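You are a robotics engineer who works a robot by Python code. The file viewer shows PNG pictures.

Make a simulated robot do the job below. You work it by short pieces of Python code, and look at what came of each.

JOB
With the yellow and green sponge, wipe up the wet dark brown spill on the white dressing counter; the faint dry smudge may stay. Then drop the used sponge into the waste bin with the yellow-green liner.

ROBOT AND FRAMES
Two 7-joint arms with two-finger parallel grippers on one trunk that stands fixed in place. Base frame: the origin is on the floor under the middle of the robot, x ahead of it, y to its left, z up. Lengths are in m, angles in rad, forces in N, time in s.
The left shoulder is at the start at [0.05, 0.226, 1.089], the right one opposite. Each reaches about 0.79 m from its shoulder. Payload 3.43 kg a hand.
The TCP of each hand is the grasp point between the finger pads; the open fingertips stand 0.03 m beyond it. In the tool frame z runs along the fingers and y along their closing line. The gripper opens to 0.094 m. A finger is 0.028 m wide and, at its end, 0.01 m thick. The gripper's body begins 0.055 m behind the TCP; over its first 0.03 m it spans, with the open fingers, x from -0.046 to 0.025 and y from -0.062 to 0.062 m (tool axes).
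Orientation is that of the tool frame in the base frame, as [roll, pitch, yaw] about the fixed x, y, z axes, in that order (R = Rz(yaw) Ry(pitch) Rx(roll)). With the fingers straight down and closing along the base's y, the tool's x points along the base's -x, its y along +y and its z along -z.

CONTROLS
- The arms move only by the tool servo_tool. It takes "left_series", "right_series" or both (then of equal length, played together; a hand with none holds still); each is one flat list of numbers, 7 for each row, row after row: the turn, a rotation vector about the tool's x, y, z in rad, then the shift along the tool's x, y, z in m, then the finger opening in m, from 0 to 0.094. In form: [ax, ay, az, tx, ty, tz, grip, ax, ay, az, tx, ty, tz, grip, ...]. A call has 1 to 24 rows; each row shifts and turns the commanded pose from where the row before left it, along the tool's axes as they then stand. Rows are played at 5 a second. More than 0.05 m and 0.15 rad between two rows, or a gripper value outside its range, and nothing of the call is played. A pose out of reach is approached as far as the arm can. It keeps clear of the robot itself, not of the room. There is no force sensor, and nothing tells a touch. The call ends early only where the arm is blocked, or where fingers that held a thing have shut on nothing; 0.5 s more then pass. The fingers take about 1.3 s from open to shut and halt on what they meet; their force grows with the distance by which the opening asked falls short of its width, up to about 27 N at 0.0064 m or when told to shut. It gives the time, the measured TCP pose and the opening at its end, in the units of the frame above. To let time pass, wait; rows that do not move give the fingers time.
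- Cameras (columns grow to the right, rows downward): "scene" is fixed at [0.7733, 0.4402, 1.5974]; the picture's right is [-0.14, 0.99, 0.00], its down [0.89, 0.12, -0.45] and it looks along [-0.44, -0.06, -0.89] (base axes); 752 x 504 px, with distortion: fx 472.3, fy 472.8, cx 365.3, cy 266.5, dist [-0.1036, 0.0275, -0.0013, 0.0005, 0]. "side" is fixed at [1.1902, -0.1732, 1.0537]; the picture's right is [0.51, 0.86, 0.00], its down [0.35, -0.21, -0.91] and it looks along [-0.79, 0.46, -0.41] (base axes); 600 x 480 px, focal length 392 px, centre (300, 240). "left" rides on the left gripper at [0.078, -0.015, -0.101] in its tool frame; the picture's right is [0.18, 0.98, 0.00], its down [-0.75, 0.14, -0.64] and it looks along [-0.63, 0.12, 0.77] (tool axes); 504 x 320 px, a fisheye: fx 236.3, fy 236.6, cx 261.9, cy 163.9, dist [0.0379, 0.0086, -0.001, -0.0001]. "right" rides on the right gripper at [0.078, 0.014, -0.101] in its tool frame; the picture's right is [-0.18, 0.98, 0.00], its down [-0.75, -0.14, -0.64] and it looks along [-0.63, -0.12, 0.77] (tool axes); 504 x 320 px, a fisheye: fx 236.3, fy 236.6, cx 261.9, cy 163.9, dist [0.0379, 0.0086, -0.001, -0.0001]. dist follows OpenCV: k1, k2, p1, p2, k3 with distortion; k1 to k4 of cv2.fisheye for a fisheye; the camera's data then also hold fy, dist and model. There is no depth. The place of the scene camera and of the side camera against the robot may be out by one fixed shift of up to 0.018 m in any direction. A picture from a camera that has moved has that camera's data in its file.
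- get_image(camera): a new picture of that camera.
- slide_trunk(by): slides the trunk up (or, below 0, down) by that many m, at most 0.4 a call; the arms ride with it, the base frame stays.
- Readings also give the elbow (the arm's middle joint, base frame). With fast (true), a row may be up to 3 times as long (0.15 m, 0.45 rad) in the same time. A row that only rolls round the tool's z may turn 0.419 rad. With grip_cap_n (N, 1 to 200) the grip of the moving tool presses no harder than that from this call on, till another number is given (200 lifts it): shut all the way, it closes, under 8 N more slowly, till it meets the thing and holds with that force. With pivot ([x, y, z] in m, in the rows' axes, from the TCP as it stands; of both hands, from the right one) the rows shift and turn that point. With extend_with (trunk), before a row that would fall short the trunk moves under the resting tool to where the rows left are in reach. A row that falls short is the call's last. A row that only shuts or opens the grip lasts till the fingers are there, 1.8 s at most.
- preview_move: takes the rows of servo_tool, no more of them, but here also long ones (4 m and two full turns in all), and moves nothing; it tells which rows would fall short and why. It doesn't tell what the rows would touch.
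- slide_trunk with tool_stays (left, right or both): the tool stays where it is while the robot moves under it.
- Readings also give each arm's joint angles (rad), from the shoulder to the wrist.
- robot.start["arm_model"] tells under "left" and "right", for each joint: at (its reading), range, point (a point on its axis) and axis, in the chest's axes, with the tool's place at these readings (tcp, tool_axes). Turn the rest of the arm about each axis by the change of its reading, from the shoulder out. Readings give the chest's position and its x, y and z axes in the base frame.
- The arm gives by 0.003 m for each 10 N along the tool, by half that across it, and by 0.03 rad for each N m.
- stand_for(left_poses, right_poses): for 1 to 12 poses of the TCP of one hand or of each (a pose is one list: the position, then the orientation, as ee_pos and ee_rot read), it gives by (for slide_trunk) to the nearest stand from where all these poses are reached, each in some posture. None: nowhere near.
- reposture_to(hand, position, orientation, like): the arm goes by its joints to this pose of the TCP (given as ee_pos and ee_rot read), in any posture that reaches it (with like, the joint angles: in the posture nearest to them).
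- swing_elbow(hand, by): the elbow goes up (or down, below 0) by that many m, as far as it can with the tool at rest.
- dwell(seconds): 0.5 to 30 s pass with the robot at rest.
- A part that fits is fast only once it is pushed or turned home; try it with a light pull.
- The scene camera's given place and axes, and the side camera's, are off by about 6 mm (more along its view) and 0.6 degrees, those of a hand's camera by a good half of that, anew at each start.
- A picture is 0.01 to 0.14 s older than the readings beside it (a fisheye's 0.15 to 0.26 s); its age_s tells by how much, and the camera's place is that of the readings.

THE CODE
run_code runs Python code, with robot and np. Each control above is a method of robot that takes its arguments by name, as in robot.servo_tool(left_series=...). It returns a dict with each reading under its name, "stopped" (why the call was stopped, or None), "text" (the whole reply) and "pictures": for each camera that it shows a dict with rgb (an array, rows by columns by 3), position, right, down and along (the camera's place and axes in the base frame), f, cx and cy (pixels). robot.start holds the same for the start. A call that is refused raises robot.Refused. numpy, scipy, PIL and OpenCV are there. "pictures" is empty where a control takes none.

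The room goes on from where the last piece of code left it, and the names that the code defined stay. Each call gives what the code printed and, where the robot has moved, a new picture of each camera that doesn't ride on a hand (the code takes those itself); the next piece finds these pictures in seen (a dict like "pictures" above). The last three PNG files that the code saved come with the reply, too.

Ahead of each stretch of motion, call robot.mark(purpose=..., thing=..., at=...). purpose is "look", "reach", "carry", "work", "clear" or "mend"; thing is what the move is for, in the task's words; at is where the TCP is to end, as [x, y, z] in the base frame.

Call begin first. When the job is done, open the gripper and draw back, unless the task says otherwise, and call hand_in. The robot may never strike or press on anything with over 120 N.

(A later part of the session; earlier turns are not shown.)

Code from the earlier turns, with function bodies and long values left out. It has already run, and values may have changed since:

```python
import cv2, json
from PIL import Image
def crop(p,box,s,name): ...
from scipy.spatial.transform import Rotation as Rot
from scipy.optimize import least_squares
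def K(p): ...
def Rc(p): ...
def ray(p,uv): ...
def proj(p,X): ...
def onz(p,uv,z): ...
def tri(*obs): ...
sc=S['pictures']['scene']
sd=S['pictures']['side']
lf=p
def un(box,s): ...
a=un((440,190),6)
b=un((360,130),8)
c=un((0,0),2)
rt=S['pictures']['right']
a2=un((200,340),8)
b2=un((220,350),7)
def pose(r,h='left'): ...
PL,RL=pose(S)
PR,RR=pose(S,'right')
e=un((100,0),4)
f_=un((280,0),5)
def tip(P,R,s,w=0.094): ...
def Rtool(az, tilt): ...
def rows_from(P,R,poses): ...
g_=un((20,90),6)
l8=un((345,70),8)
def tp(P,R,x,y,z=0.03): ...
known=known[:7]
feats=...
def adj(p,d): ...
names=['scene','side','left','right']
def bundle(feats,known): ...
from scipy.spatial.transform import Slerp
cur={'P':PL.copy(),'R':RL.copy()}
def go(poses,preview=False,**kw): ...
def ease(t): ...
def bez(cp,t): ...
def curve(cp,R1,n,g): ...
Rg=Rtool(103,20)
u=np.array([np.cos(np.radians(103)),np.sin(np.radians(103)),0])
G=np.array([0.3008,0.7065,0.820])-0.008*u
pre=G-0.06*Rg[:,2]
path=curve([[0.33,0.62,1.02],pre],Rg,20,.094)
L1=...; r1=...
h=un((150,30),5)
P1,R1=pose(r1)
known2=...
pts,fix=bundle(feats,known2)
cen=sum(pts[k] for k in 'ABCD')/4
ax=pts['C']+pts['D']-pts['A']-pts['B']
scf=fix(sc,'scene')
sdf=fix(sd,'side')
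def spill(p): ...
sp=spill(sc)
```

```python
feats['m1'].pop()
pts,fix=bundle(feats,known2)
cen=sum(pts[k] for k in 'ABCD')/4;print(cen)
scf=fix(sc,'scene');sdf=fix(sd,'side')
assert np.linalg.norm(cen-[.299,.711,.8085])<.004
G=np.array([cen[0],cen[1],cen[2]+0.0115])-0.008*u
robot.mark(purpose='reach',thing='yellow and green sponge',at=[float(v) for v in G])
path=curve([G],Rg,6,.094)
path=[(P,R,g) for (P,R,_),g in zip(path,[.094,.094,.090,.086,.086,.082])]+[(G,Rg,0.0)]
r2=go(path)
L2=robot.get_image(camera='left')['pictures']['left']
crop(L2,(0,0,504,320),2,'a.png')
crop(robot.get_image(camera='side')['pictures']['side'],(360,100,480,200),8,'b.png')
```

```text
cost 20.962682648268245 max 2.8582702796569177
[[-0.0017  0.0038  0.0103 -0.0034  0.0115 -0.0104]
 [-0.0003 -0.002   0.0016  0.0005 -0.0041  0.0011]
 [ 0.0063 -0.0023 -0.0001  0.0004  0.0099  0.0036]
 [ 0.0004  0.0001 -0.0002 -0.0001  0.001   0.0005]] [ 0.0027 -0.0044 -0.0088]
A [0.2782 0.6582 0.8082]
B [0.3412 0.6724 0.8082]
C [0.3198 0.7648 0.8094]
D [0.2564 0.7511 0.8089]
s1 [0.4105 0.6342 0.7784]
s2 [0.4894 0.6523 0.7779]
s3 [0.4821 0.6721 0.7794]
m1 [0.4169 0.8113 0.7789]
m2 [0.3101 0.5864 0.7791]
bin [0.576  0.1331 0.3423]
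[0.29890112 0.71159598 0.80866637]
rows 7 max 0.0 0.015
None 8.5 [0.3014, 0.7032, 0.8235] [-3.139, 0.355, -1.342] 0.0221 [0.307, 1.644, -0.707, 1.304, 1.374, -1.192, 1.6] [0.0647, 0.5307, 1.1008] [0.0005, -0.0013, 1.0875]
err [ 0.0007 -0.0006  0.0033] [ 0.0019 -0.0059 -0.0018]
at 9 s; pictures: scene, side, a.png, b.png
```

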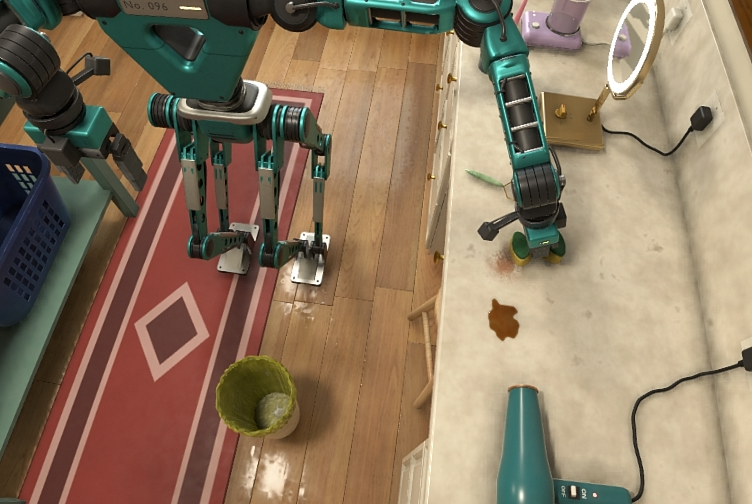

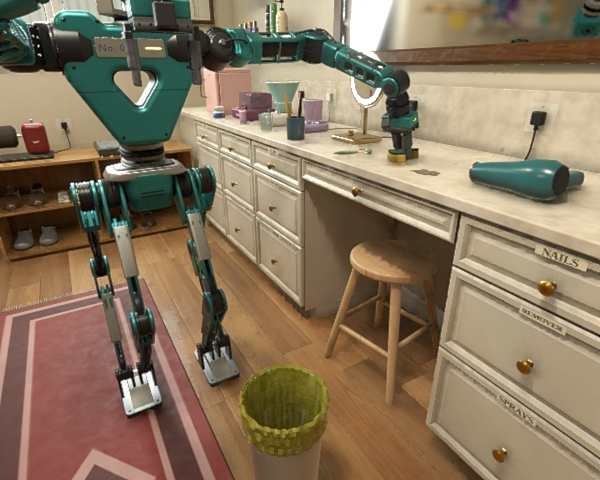

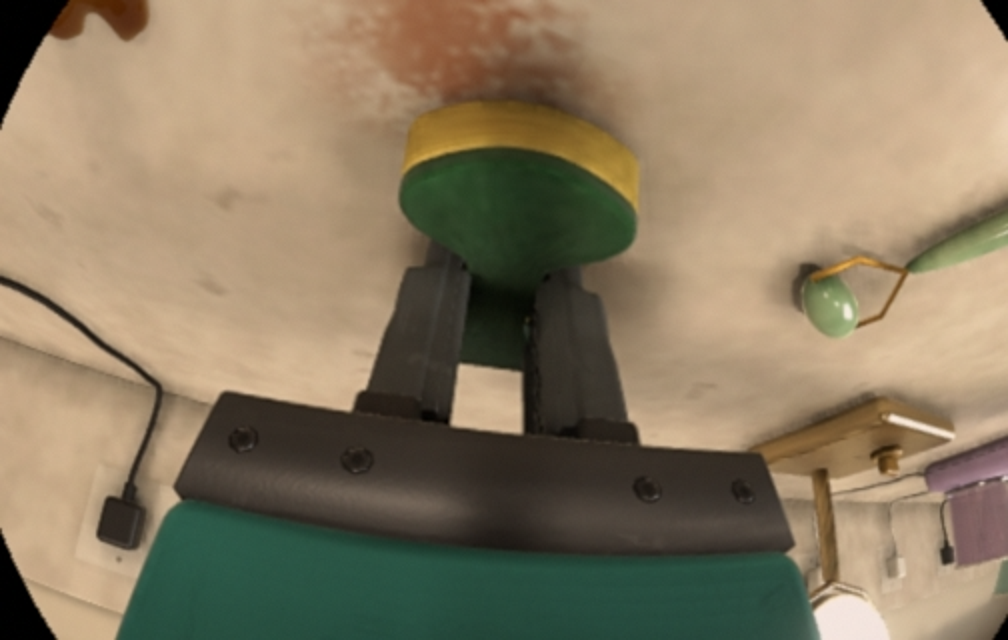

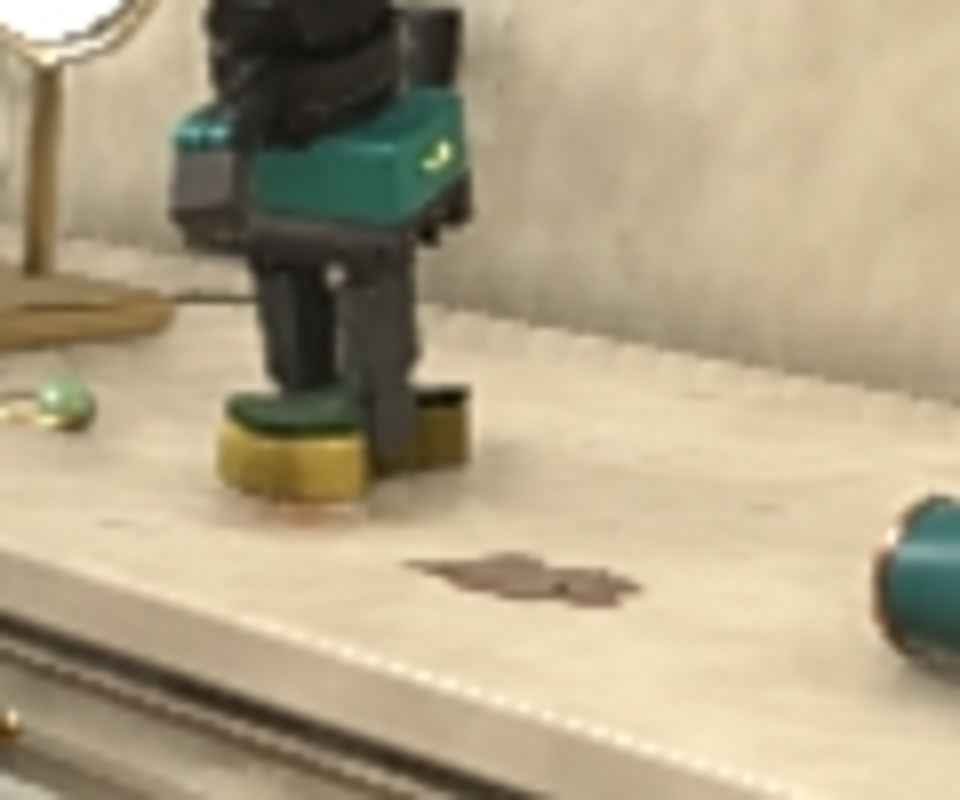

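```python
Rw=Rtool(74,20);uw=np.array([np.cos(np.radians(74)),np.sin(np.radians(74)),0])
def W(x,y,z): return np.array([x,y,z])-0.008*uw
gw=0.046
Q=W(0.392,0.649,0.829)
path=[(G,Rg,gw)]+curve([G+[0,0,.04],Q+[-0.01,0,.035],Q],Rw,9,gw)
go(path+[(W(0.392,0.649,0.816),Rw,gw),(W(0.515,0.655,0.816),Rw,gw)],preview=True)
robot.mark(purpose='carry',thing='yellow and green sponge',at=[float(v) for v in Q])
r3=go(path)
def look():
    L=robot.get_image(camera='left')['pictures']['left'];crop(L,(0,0,504,320),2,'a.png')
    s2=robot.get_image(camera='side')['pictures']['side'];crop(s2,(370,110,490,200),8,'b.png')
    s1=robot.get_image(camera='scene')['pictures']['scene'];crop(s1,(430,230,600,410),5,'c.png')
    return L,s1,s2
v3=look()
```

```text
rows 12 max 0.088 0.123
every row is in reach
rows 10 max 0.088 0.027
None 11.4 [0.3907, 0.6428, 0.8279] [-3.141, 0.347, -1.854] 0.0473 [0.421, 1.436, -0.539, 1.381, 1.143, -1.307, 1.232] [0.0857, 0.524, 1.0494] [0.0007, -0.0008, 1.0875]
err [ 0.0009  0.0015 -0.0011] [0.0019 0.0021 0.0037]
at 11 s; pictures: scene, side, a.png, b.png, c.png
```

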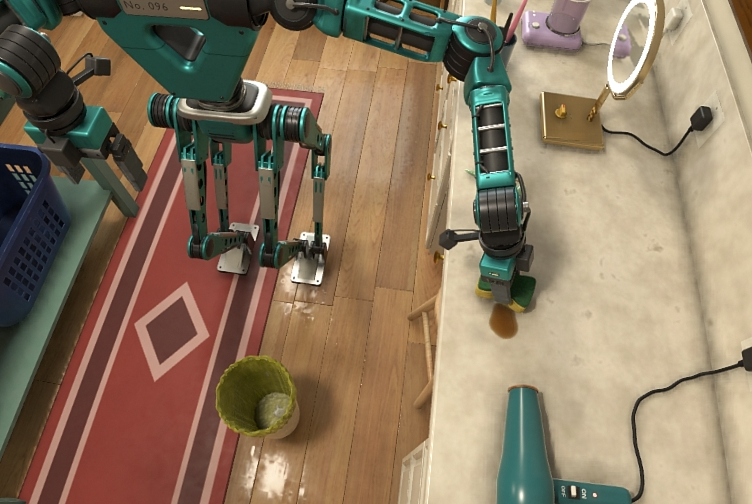

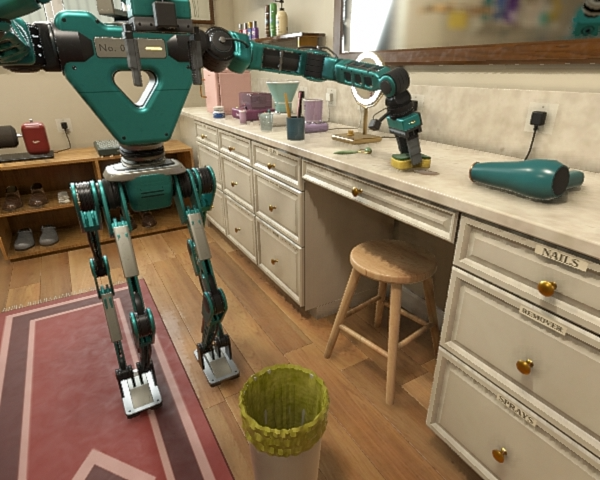

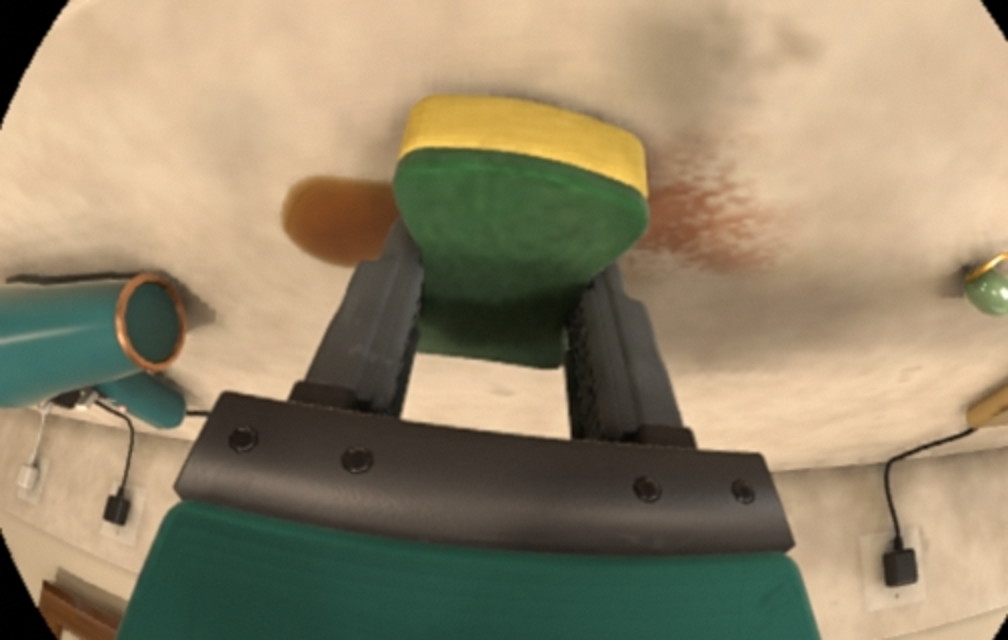

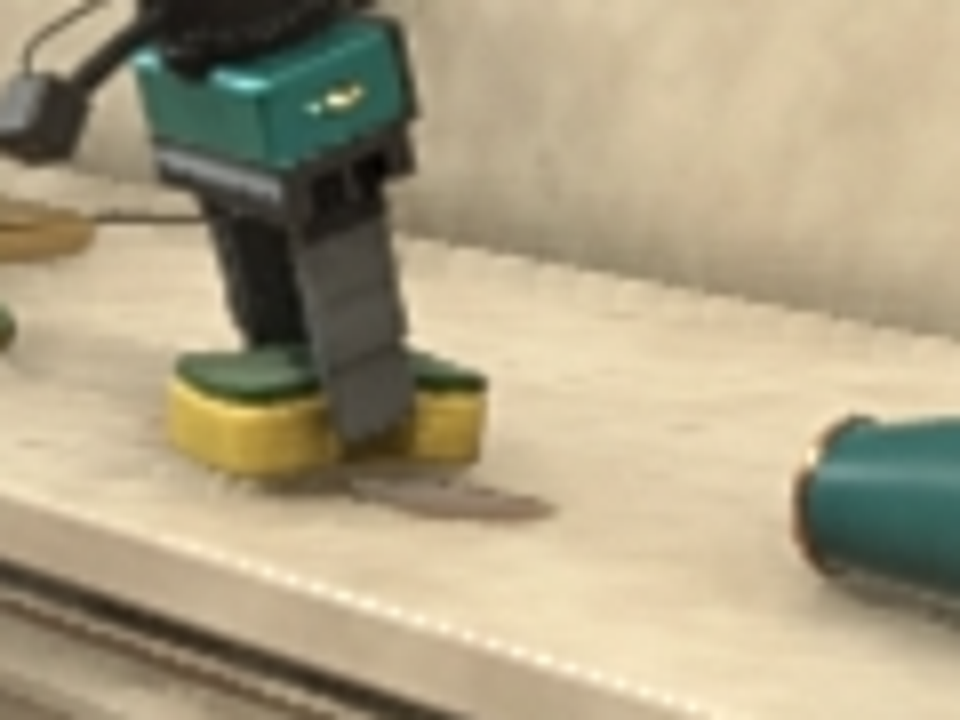

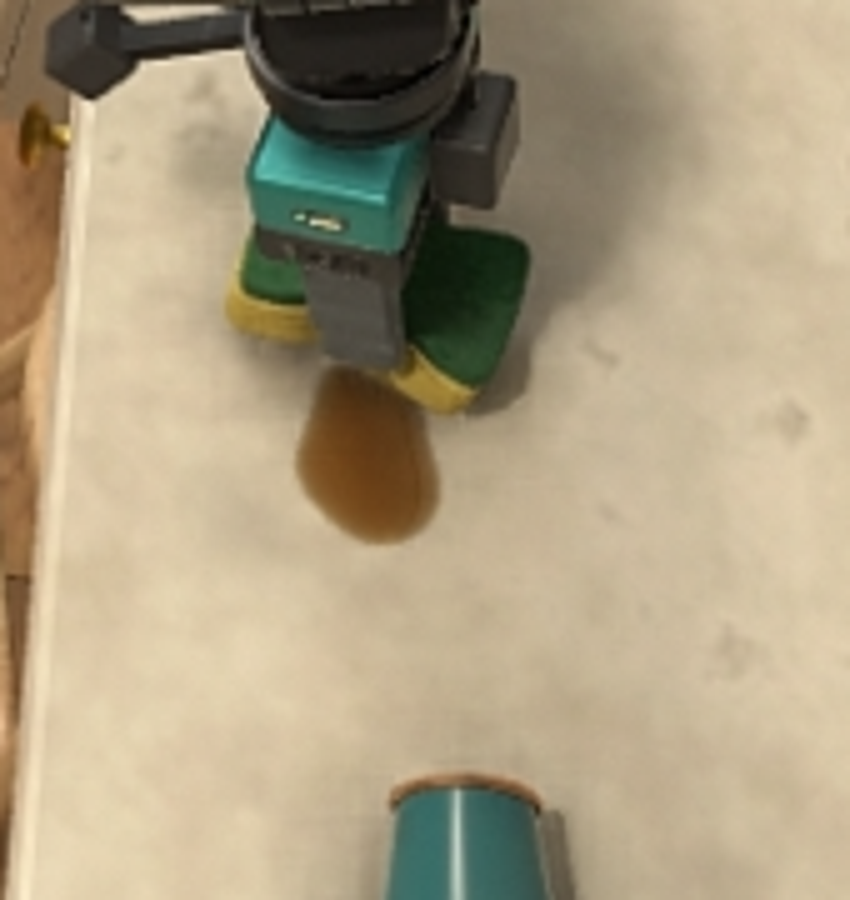

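```python
zw=0.8175
A0=W(0.392,0.649,zw);A1=W(0.508,0.654,zw)
def trap(n,k=2):
    v=np.ones(n);v[:k]=np.arange(1,k+1)/(k+1);v[-k:]=v[:k][::-1];return np.cumsum(v)/v.sum()
path=[(A0+[0,0,.005],Rw,gw),(A0,Rw,gw)]+[(A0+(A1-A0)*t,Rw,gw) for t in trap(18)]
robot.mark(purpose='work',thing='wet dark brown spill',at=[float(v) for v in A1])
r4=go(path)
v4=look()
```

```text
rows 20 max 0.0 0.007
None 15.7 [0.5055, 0.6468, 0.819] [3.137, 0.348, -1.852] 0.0478 [1.0, 0.929, -0.641, 0.724, 0.735, -1.4, 0.939] [0.2214, 0.4615, 0.9985] [0.0004, -0.0012, 1.0875]
err [-0.0003  0.0005  0.0015] [-0.0039  0.0011  0.0018]
at 16 s; pictures: scene, side, a.png, b.png, c.png
```

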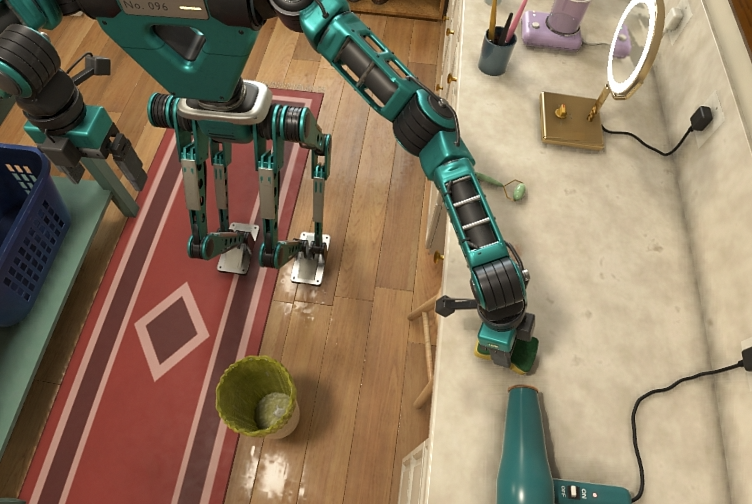

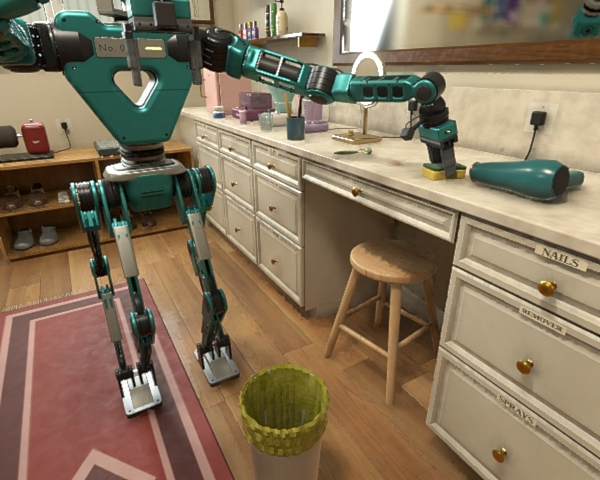

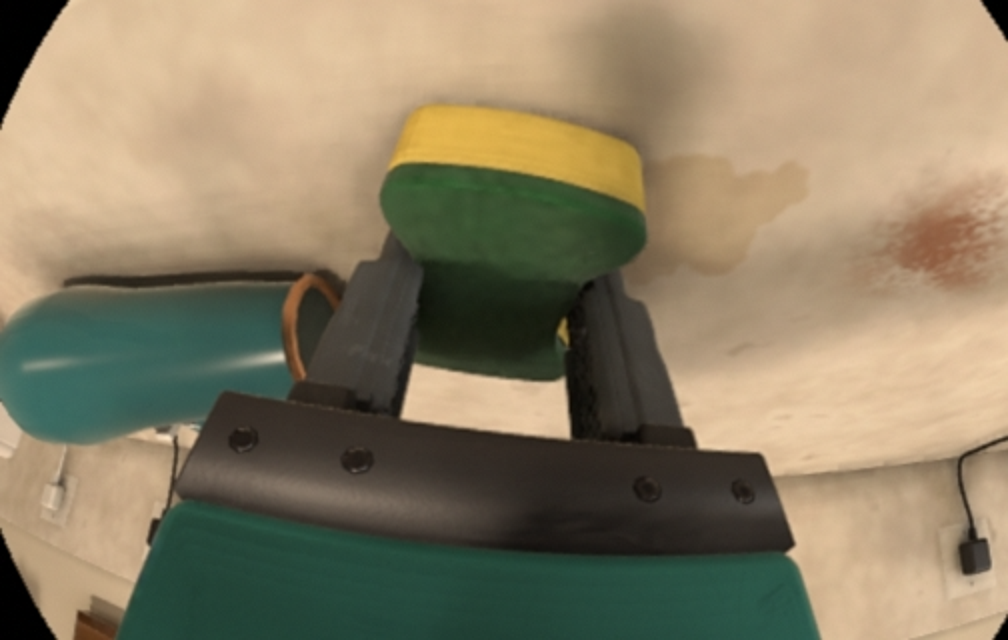

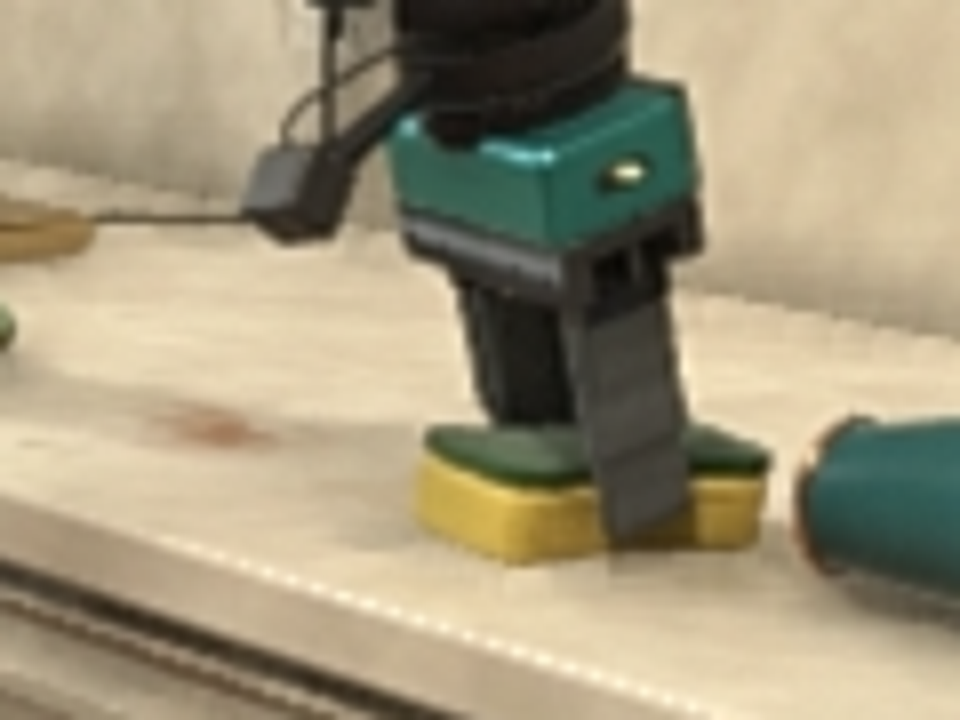

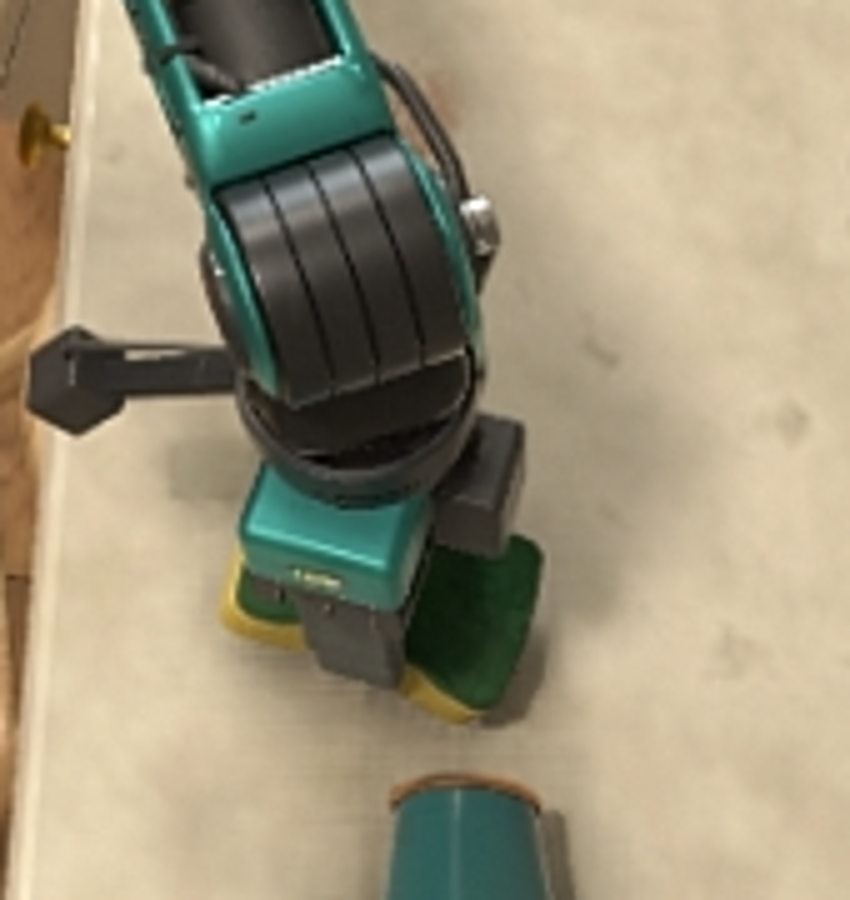

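```python
zw=0.8165
B0=W(0.508,0.654,zw);B1=W(0.385,0.647,zw)
path=[(B0+(B1-B0)*t,Rw,gw) for t in trap(18)]
robot.mark(purpose='work',thing='wet dark brown spill',at=[float(v) for v in B1])
r5=go(path)
v5=look()
```

```text
rows 18 max 0.0 0.008
None 19.6 [0.384, 0.6394, 0.8181] [-3.137, 0.351, -1.85] 0.0478 [0.312, 1.456, -0.483, 1.41, 1.148, -1.262, 1.267] [0.0802, 0.5255, 1.0538] [0.0007, -0.0012, 1.0875]
err [0.0012 0.0001 0.0016] [ 0.0046 -0.0019 -0.    ]
at 20 s; pictures: scene, side, a.png, b.png, c.png
```

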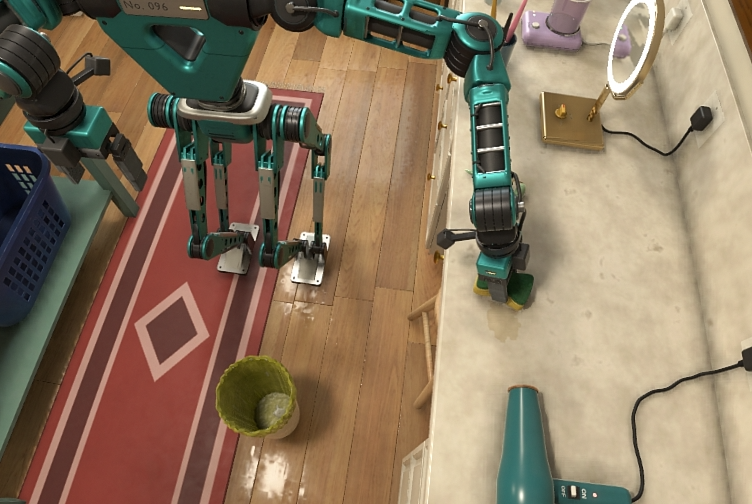

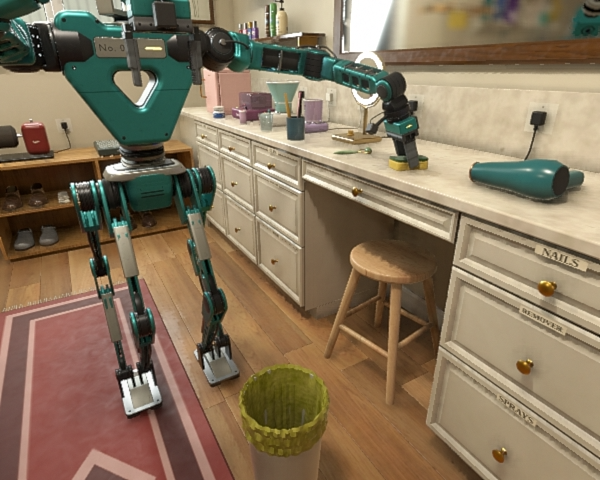

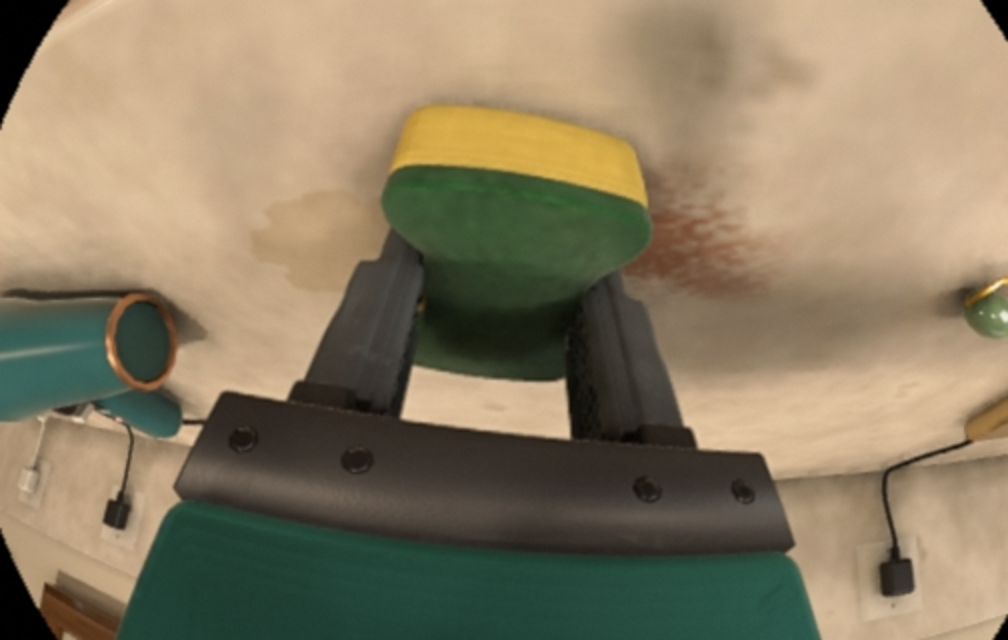

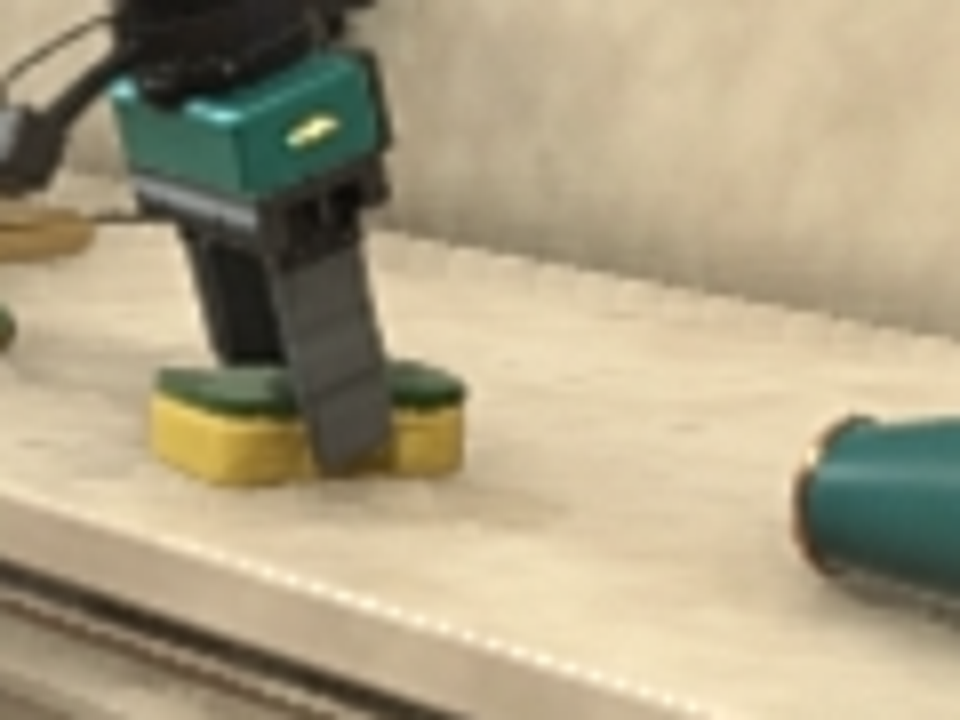

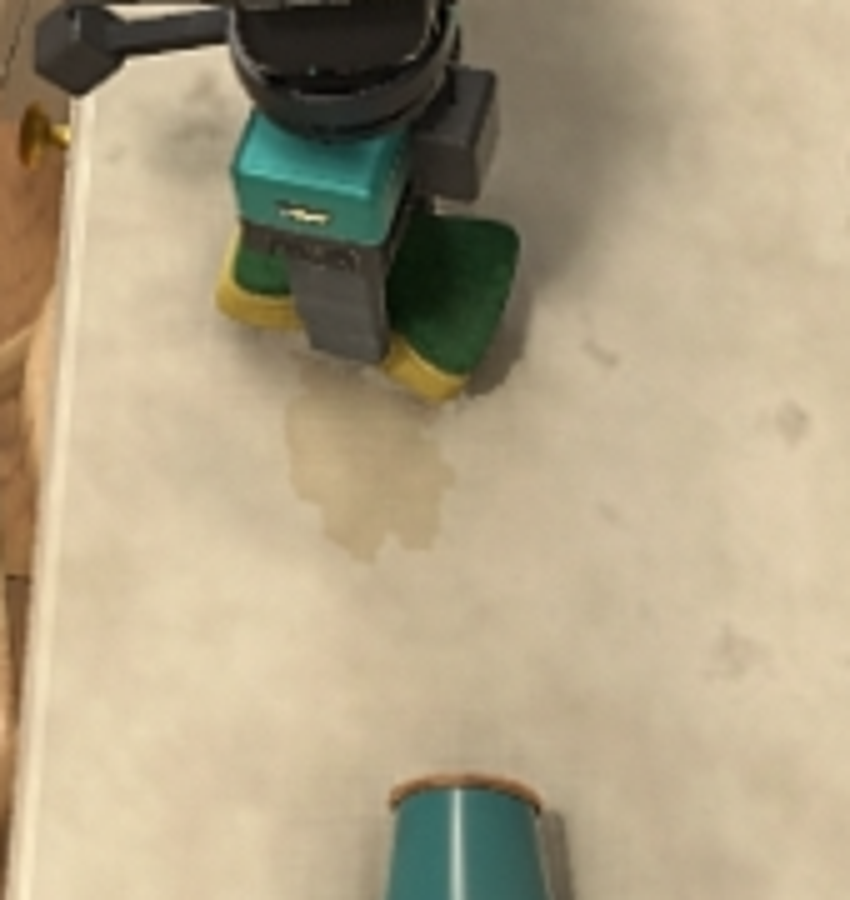

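```python
xs=np.arange(0.30,0.58,0.0005);ys=np.arange(0.57,0.73,0.0005)
GX,GY=np.meshgrid(xs,ys,indexing='ij');GP=np.stack([GX.ravel(),GY.ravel(),np.full(GX.size,0.7787)],1)
def top(p,n):
    uv=proj(fix(p,n),GP).reshape(*GX.shape,2).astype(np.float32)
    return cv2.remap(np.asarray(p['rgb']).astype(np.float32),uv[...,0],uv[...,1],cv2.INTER_LINEAR)
def br(t): return t[...,2]/np.maximum(t[...,0],1)
def meas(t):
    r=br(t);o=[]
    for x,y in [(0.42,0.635),(0.44,0.65),(0.455,0.65),(0.475,0.655),(0.455,0.605),(0.455,0.705)]:
        m=(GX-x)**2+(GY-y)**2<0.005**2;o.append(round(float(r[m].mean()),3))
    return o
def show(ts,name):
    Image.fromarray(np.vstack([np.hstack(ts),np.repeat(np.clip((np.hstack([br(t) for t in ts])-.55)/.25*255,0,255)[...,None],3,2)]).astype(np.uint8)).save(name)
ts=[top(sc,'scene'),top(v4[0],'left'),top(v5[0],'left'),top(v5[1],'scene')]
for t in ts:print(meas(t))
show(ts,'a.png')
```

```text
[0.236, 0.185, 0.192, 0.174, 0.77, 0.781]
[0.629, 0.625, 0.613, 0.818, 0.673, 0.771]
[0.841, 0.613, 0.62, 0.618, 0.699, 0.852]
[0.667, 0.664, 0.673, 0.674, 0.763, 0.75]
at 20 s; pictures: a.png
```

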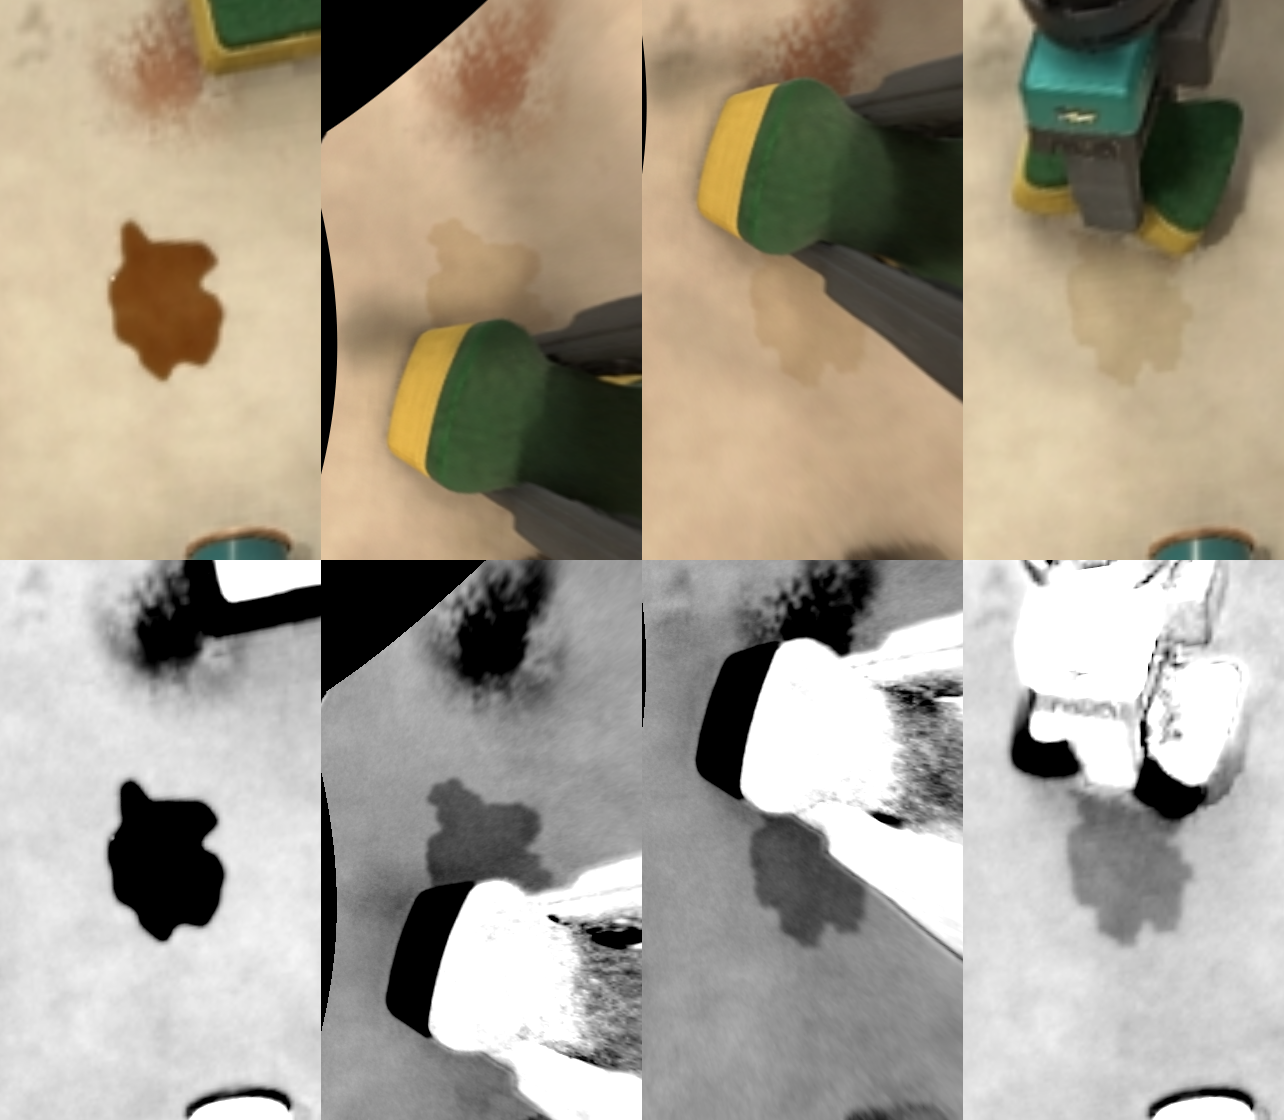

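```python
zw=0.814;gw=0.042
C0=W(0.385,0.647,zw);C1=W(0.508,0.654,zw)
path=[(C0+(C1-C0)*t,Rw,gw) for t in trap(12)]+[(C1+(C0-C1)*t,Rw,gw) for t in trap(12)]
robot.mark(purpose='work',thing='wet dark brown spill',at=[float(v) for v in C0])
r6=go(path)
v6=look()
ts=[top(v5[0],'left'),top(v6[0],'left'),top(v5[1],'scene'),top(v6[1],'scene')]
for t in ts:print(meas(t))
show(ts,'c.png')
```

```text
rows 24 max 0.0 0.012
None 24.8 [0.3848, 0.6399, 0.8172] [-3.132, 0.355, -1.845] 0.0433 [0.293, 1.457, -0.469, 1.414, 1.148, -1.255, 1.274] [0.0806, 0.5249, 1.0524] [0.0009, -0.001, 1.0898]
err [0.002  0.0006 0.0032] [ 0.0079 -0.006  -0.0047]
[0.841, 0.613, 0.62, 0.618, 0.699, 0.852]
[0.837, 0.634, 0.646, 0.638, 0.699, 0.829]
[0.667, 0.664, 0.673, 0.674, 0.763, 0.75]
[0.675, 0.689, 0.703, 0.694, 0.761, 0.751]
at 25 s; pictures: scene, side, a.png, b.png, c.png
```

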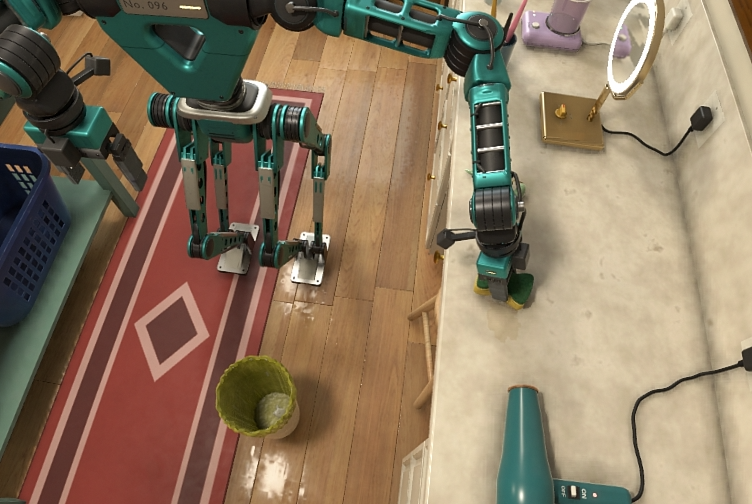

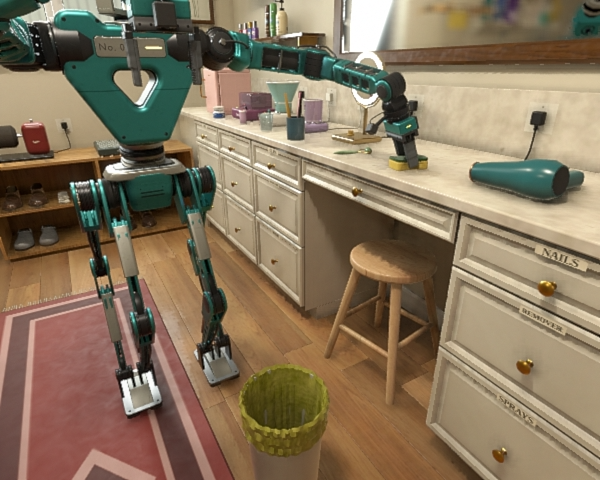

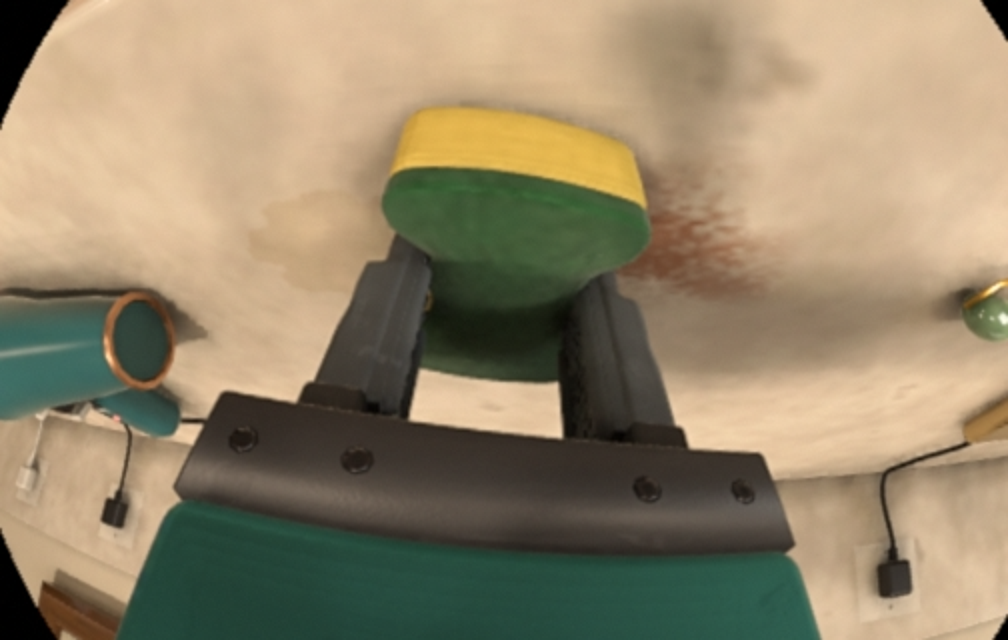

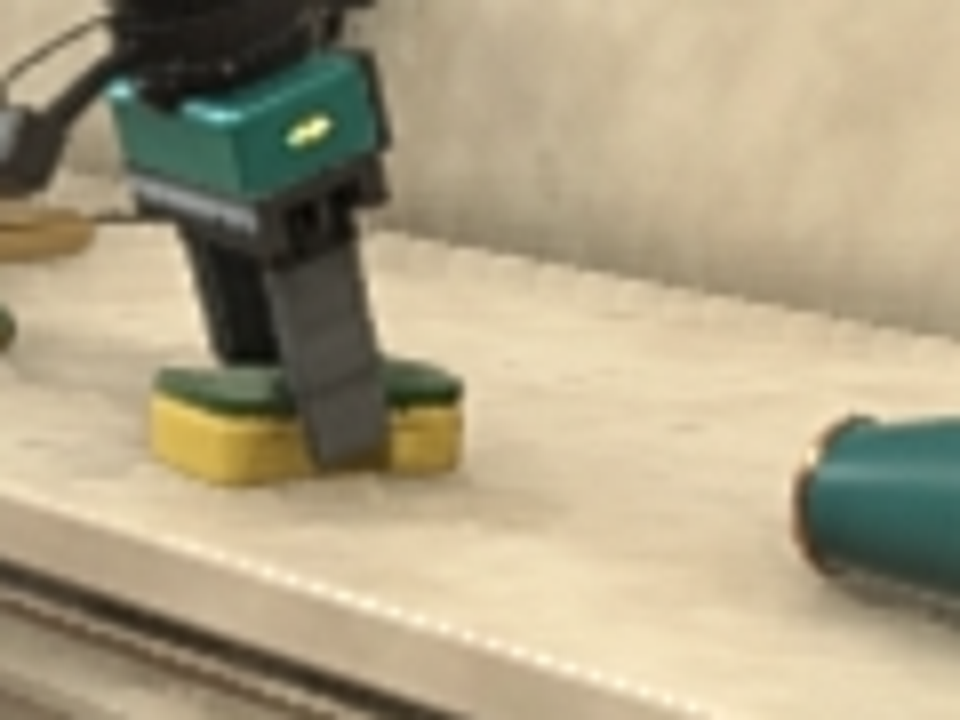

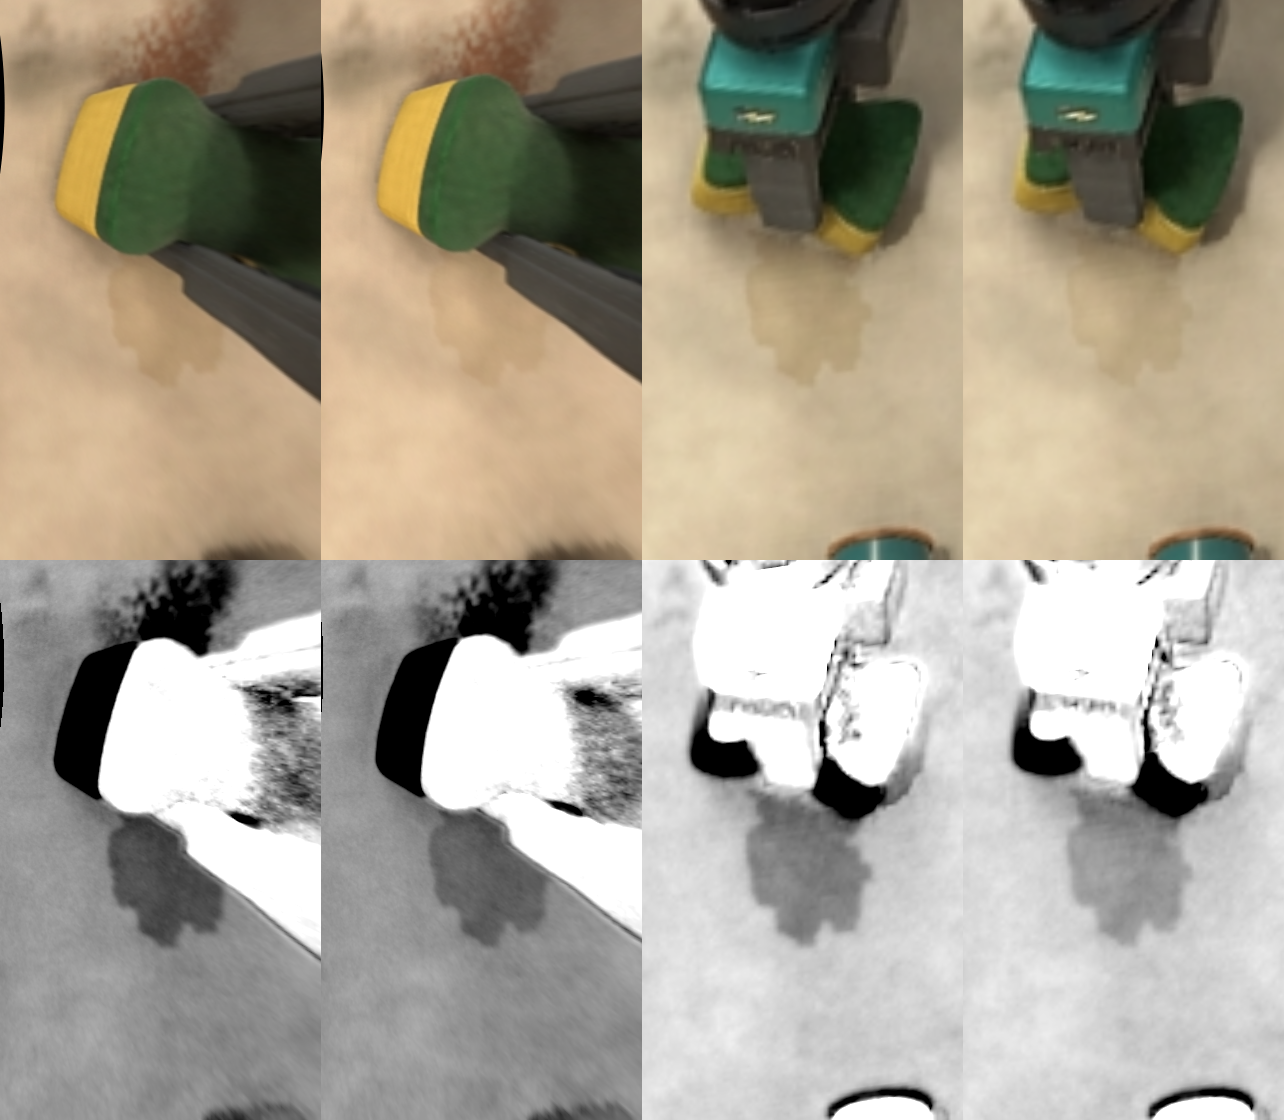

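```python
zw=0.812
C0=W(0.385,0.647,zw);C1=W(0.511,0.654,zw)
path=([(C0+(C1-C0)*t,Rw,gw) for t in trap(6,1)]+[(C1+(C0-C1)*t,Rw,gw) for t in trap(6,1)])*2
robot.mark(purpose='work',thing='wet dark brown spill',at=[float(v) for v in C0])
r7=go(path)
v7=look()
ts=[top(v6[0],'left'),top(v7[0],'left'),top(v6[1],'scene'),top(v7[1],'scene')]
for t in ts:print(meas(t))
show(ts,'c.png')
```

```text
rows 24 max 0.0 0.025
None 30.0 [0.3828, 0.6374, 0.817] [-3.131, 0.357, -1.845] 0.0437 [0.239, 1.452, -0.412, 1.422, 1.138, -1.257, 1.278] [0.0761, 0.5253, 1.0465] [0.0006, -0.001, 1.0888]
err [ 0.     -0.0019  0.005 ] [ 0.0088 -0.008  -0.0047]
[0.837, 0.634, 0.646, 0.638, 0.699, 0.829]
[0.753, 0.649, 0.656, 0.657, 0.701, 0.835]
[0.675, 0.689, 0.703, 0.694, 0.761, 0.751]
[0.707, 0.709, 0.719, 0.714, 0.761, 0.752]
at 30 s; pictures: scene, side, a.png, b.png, c.png
```

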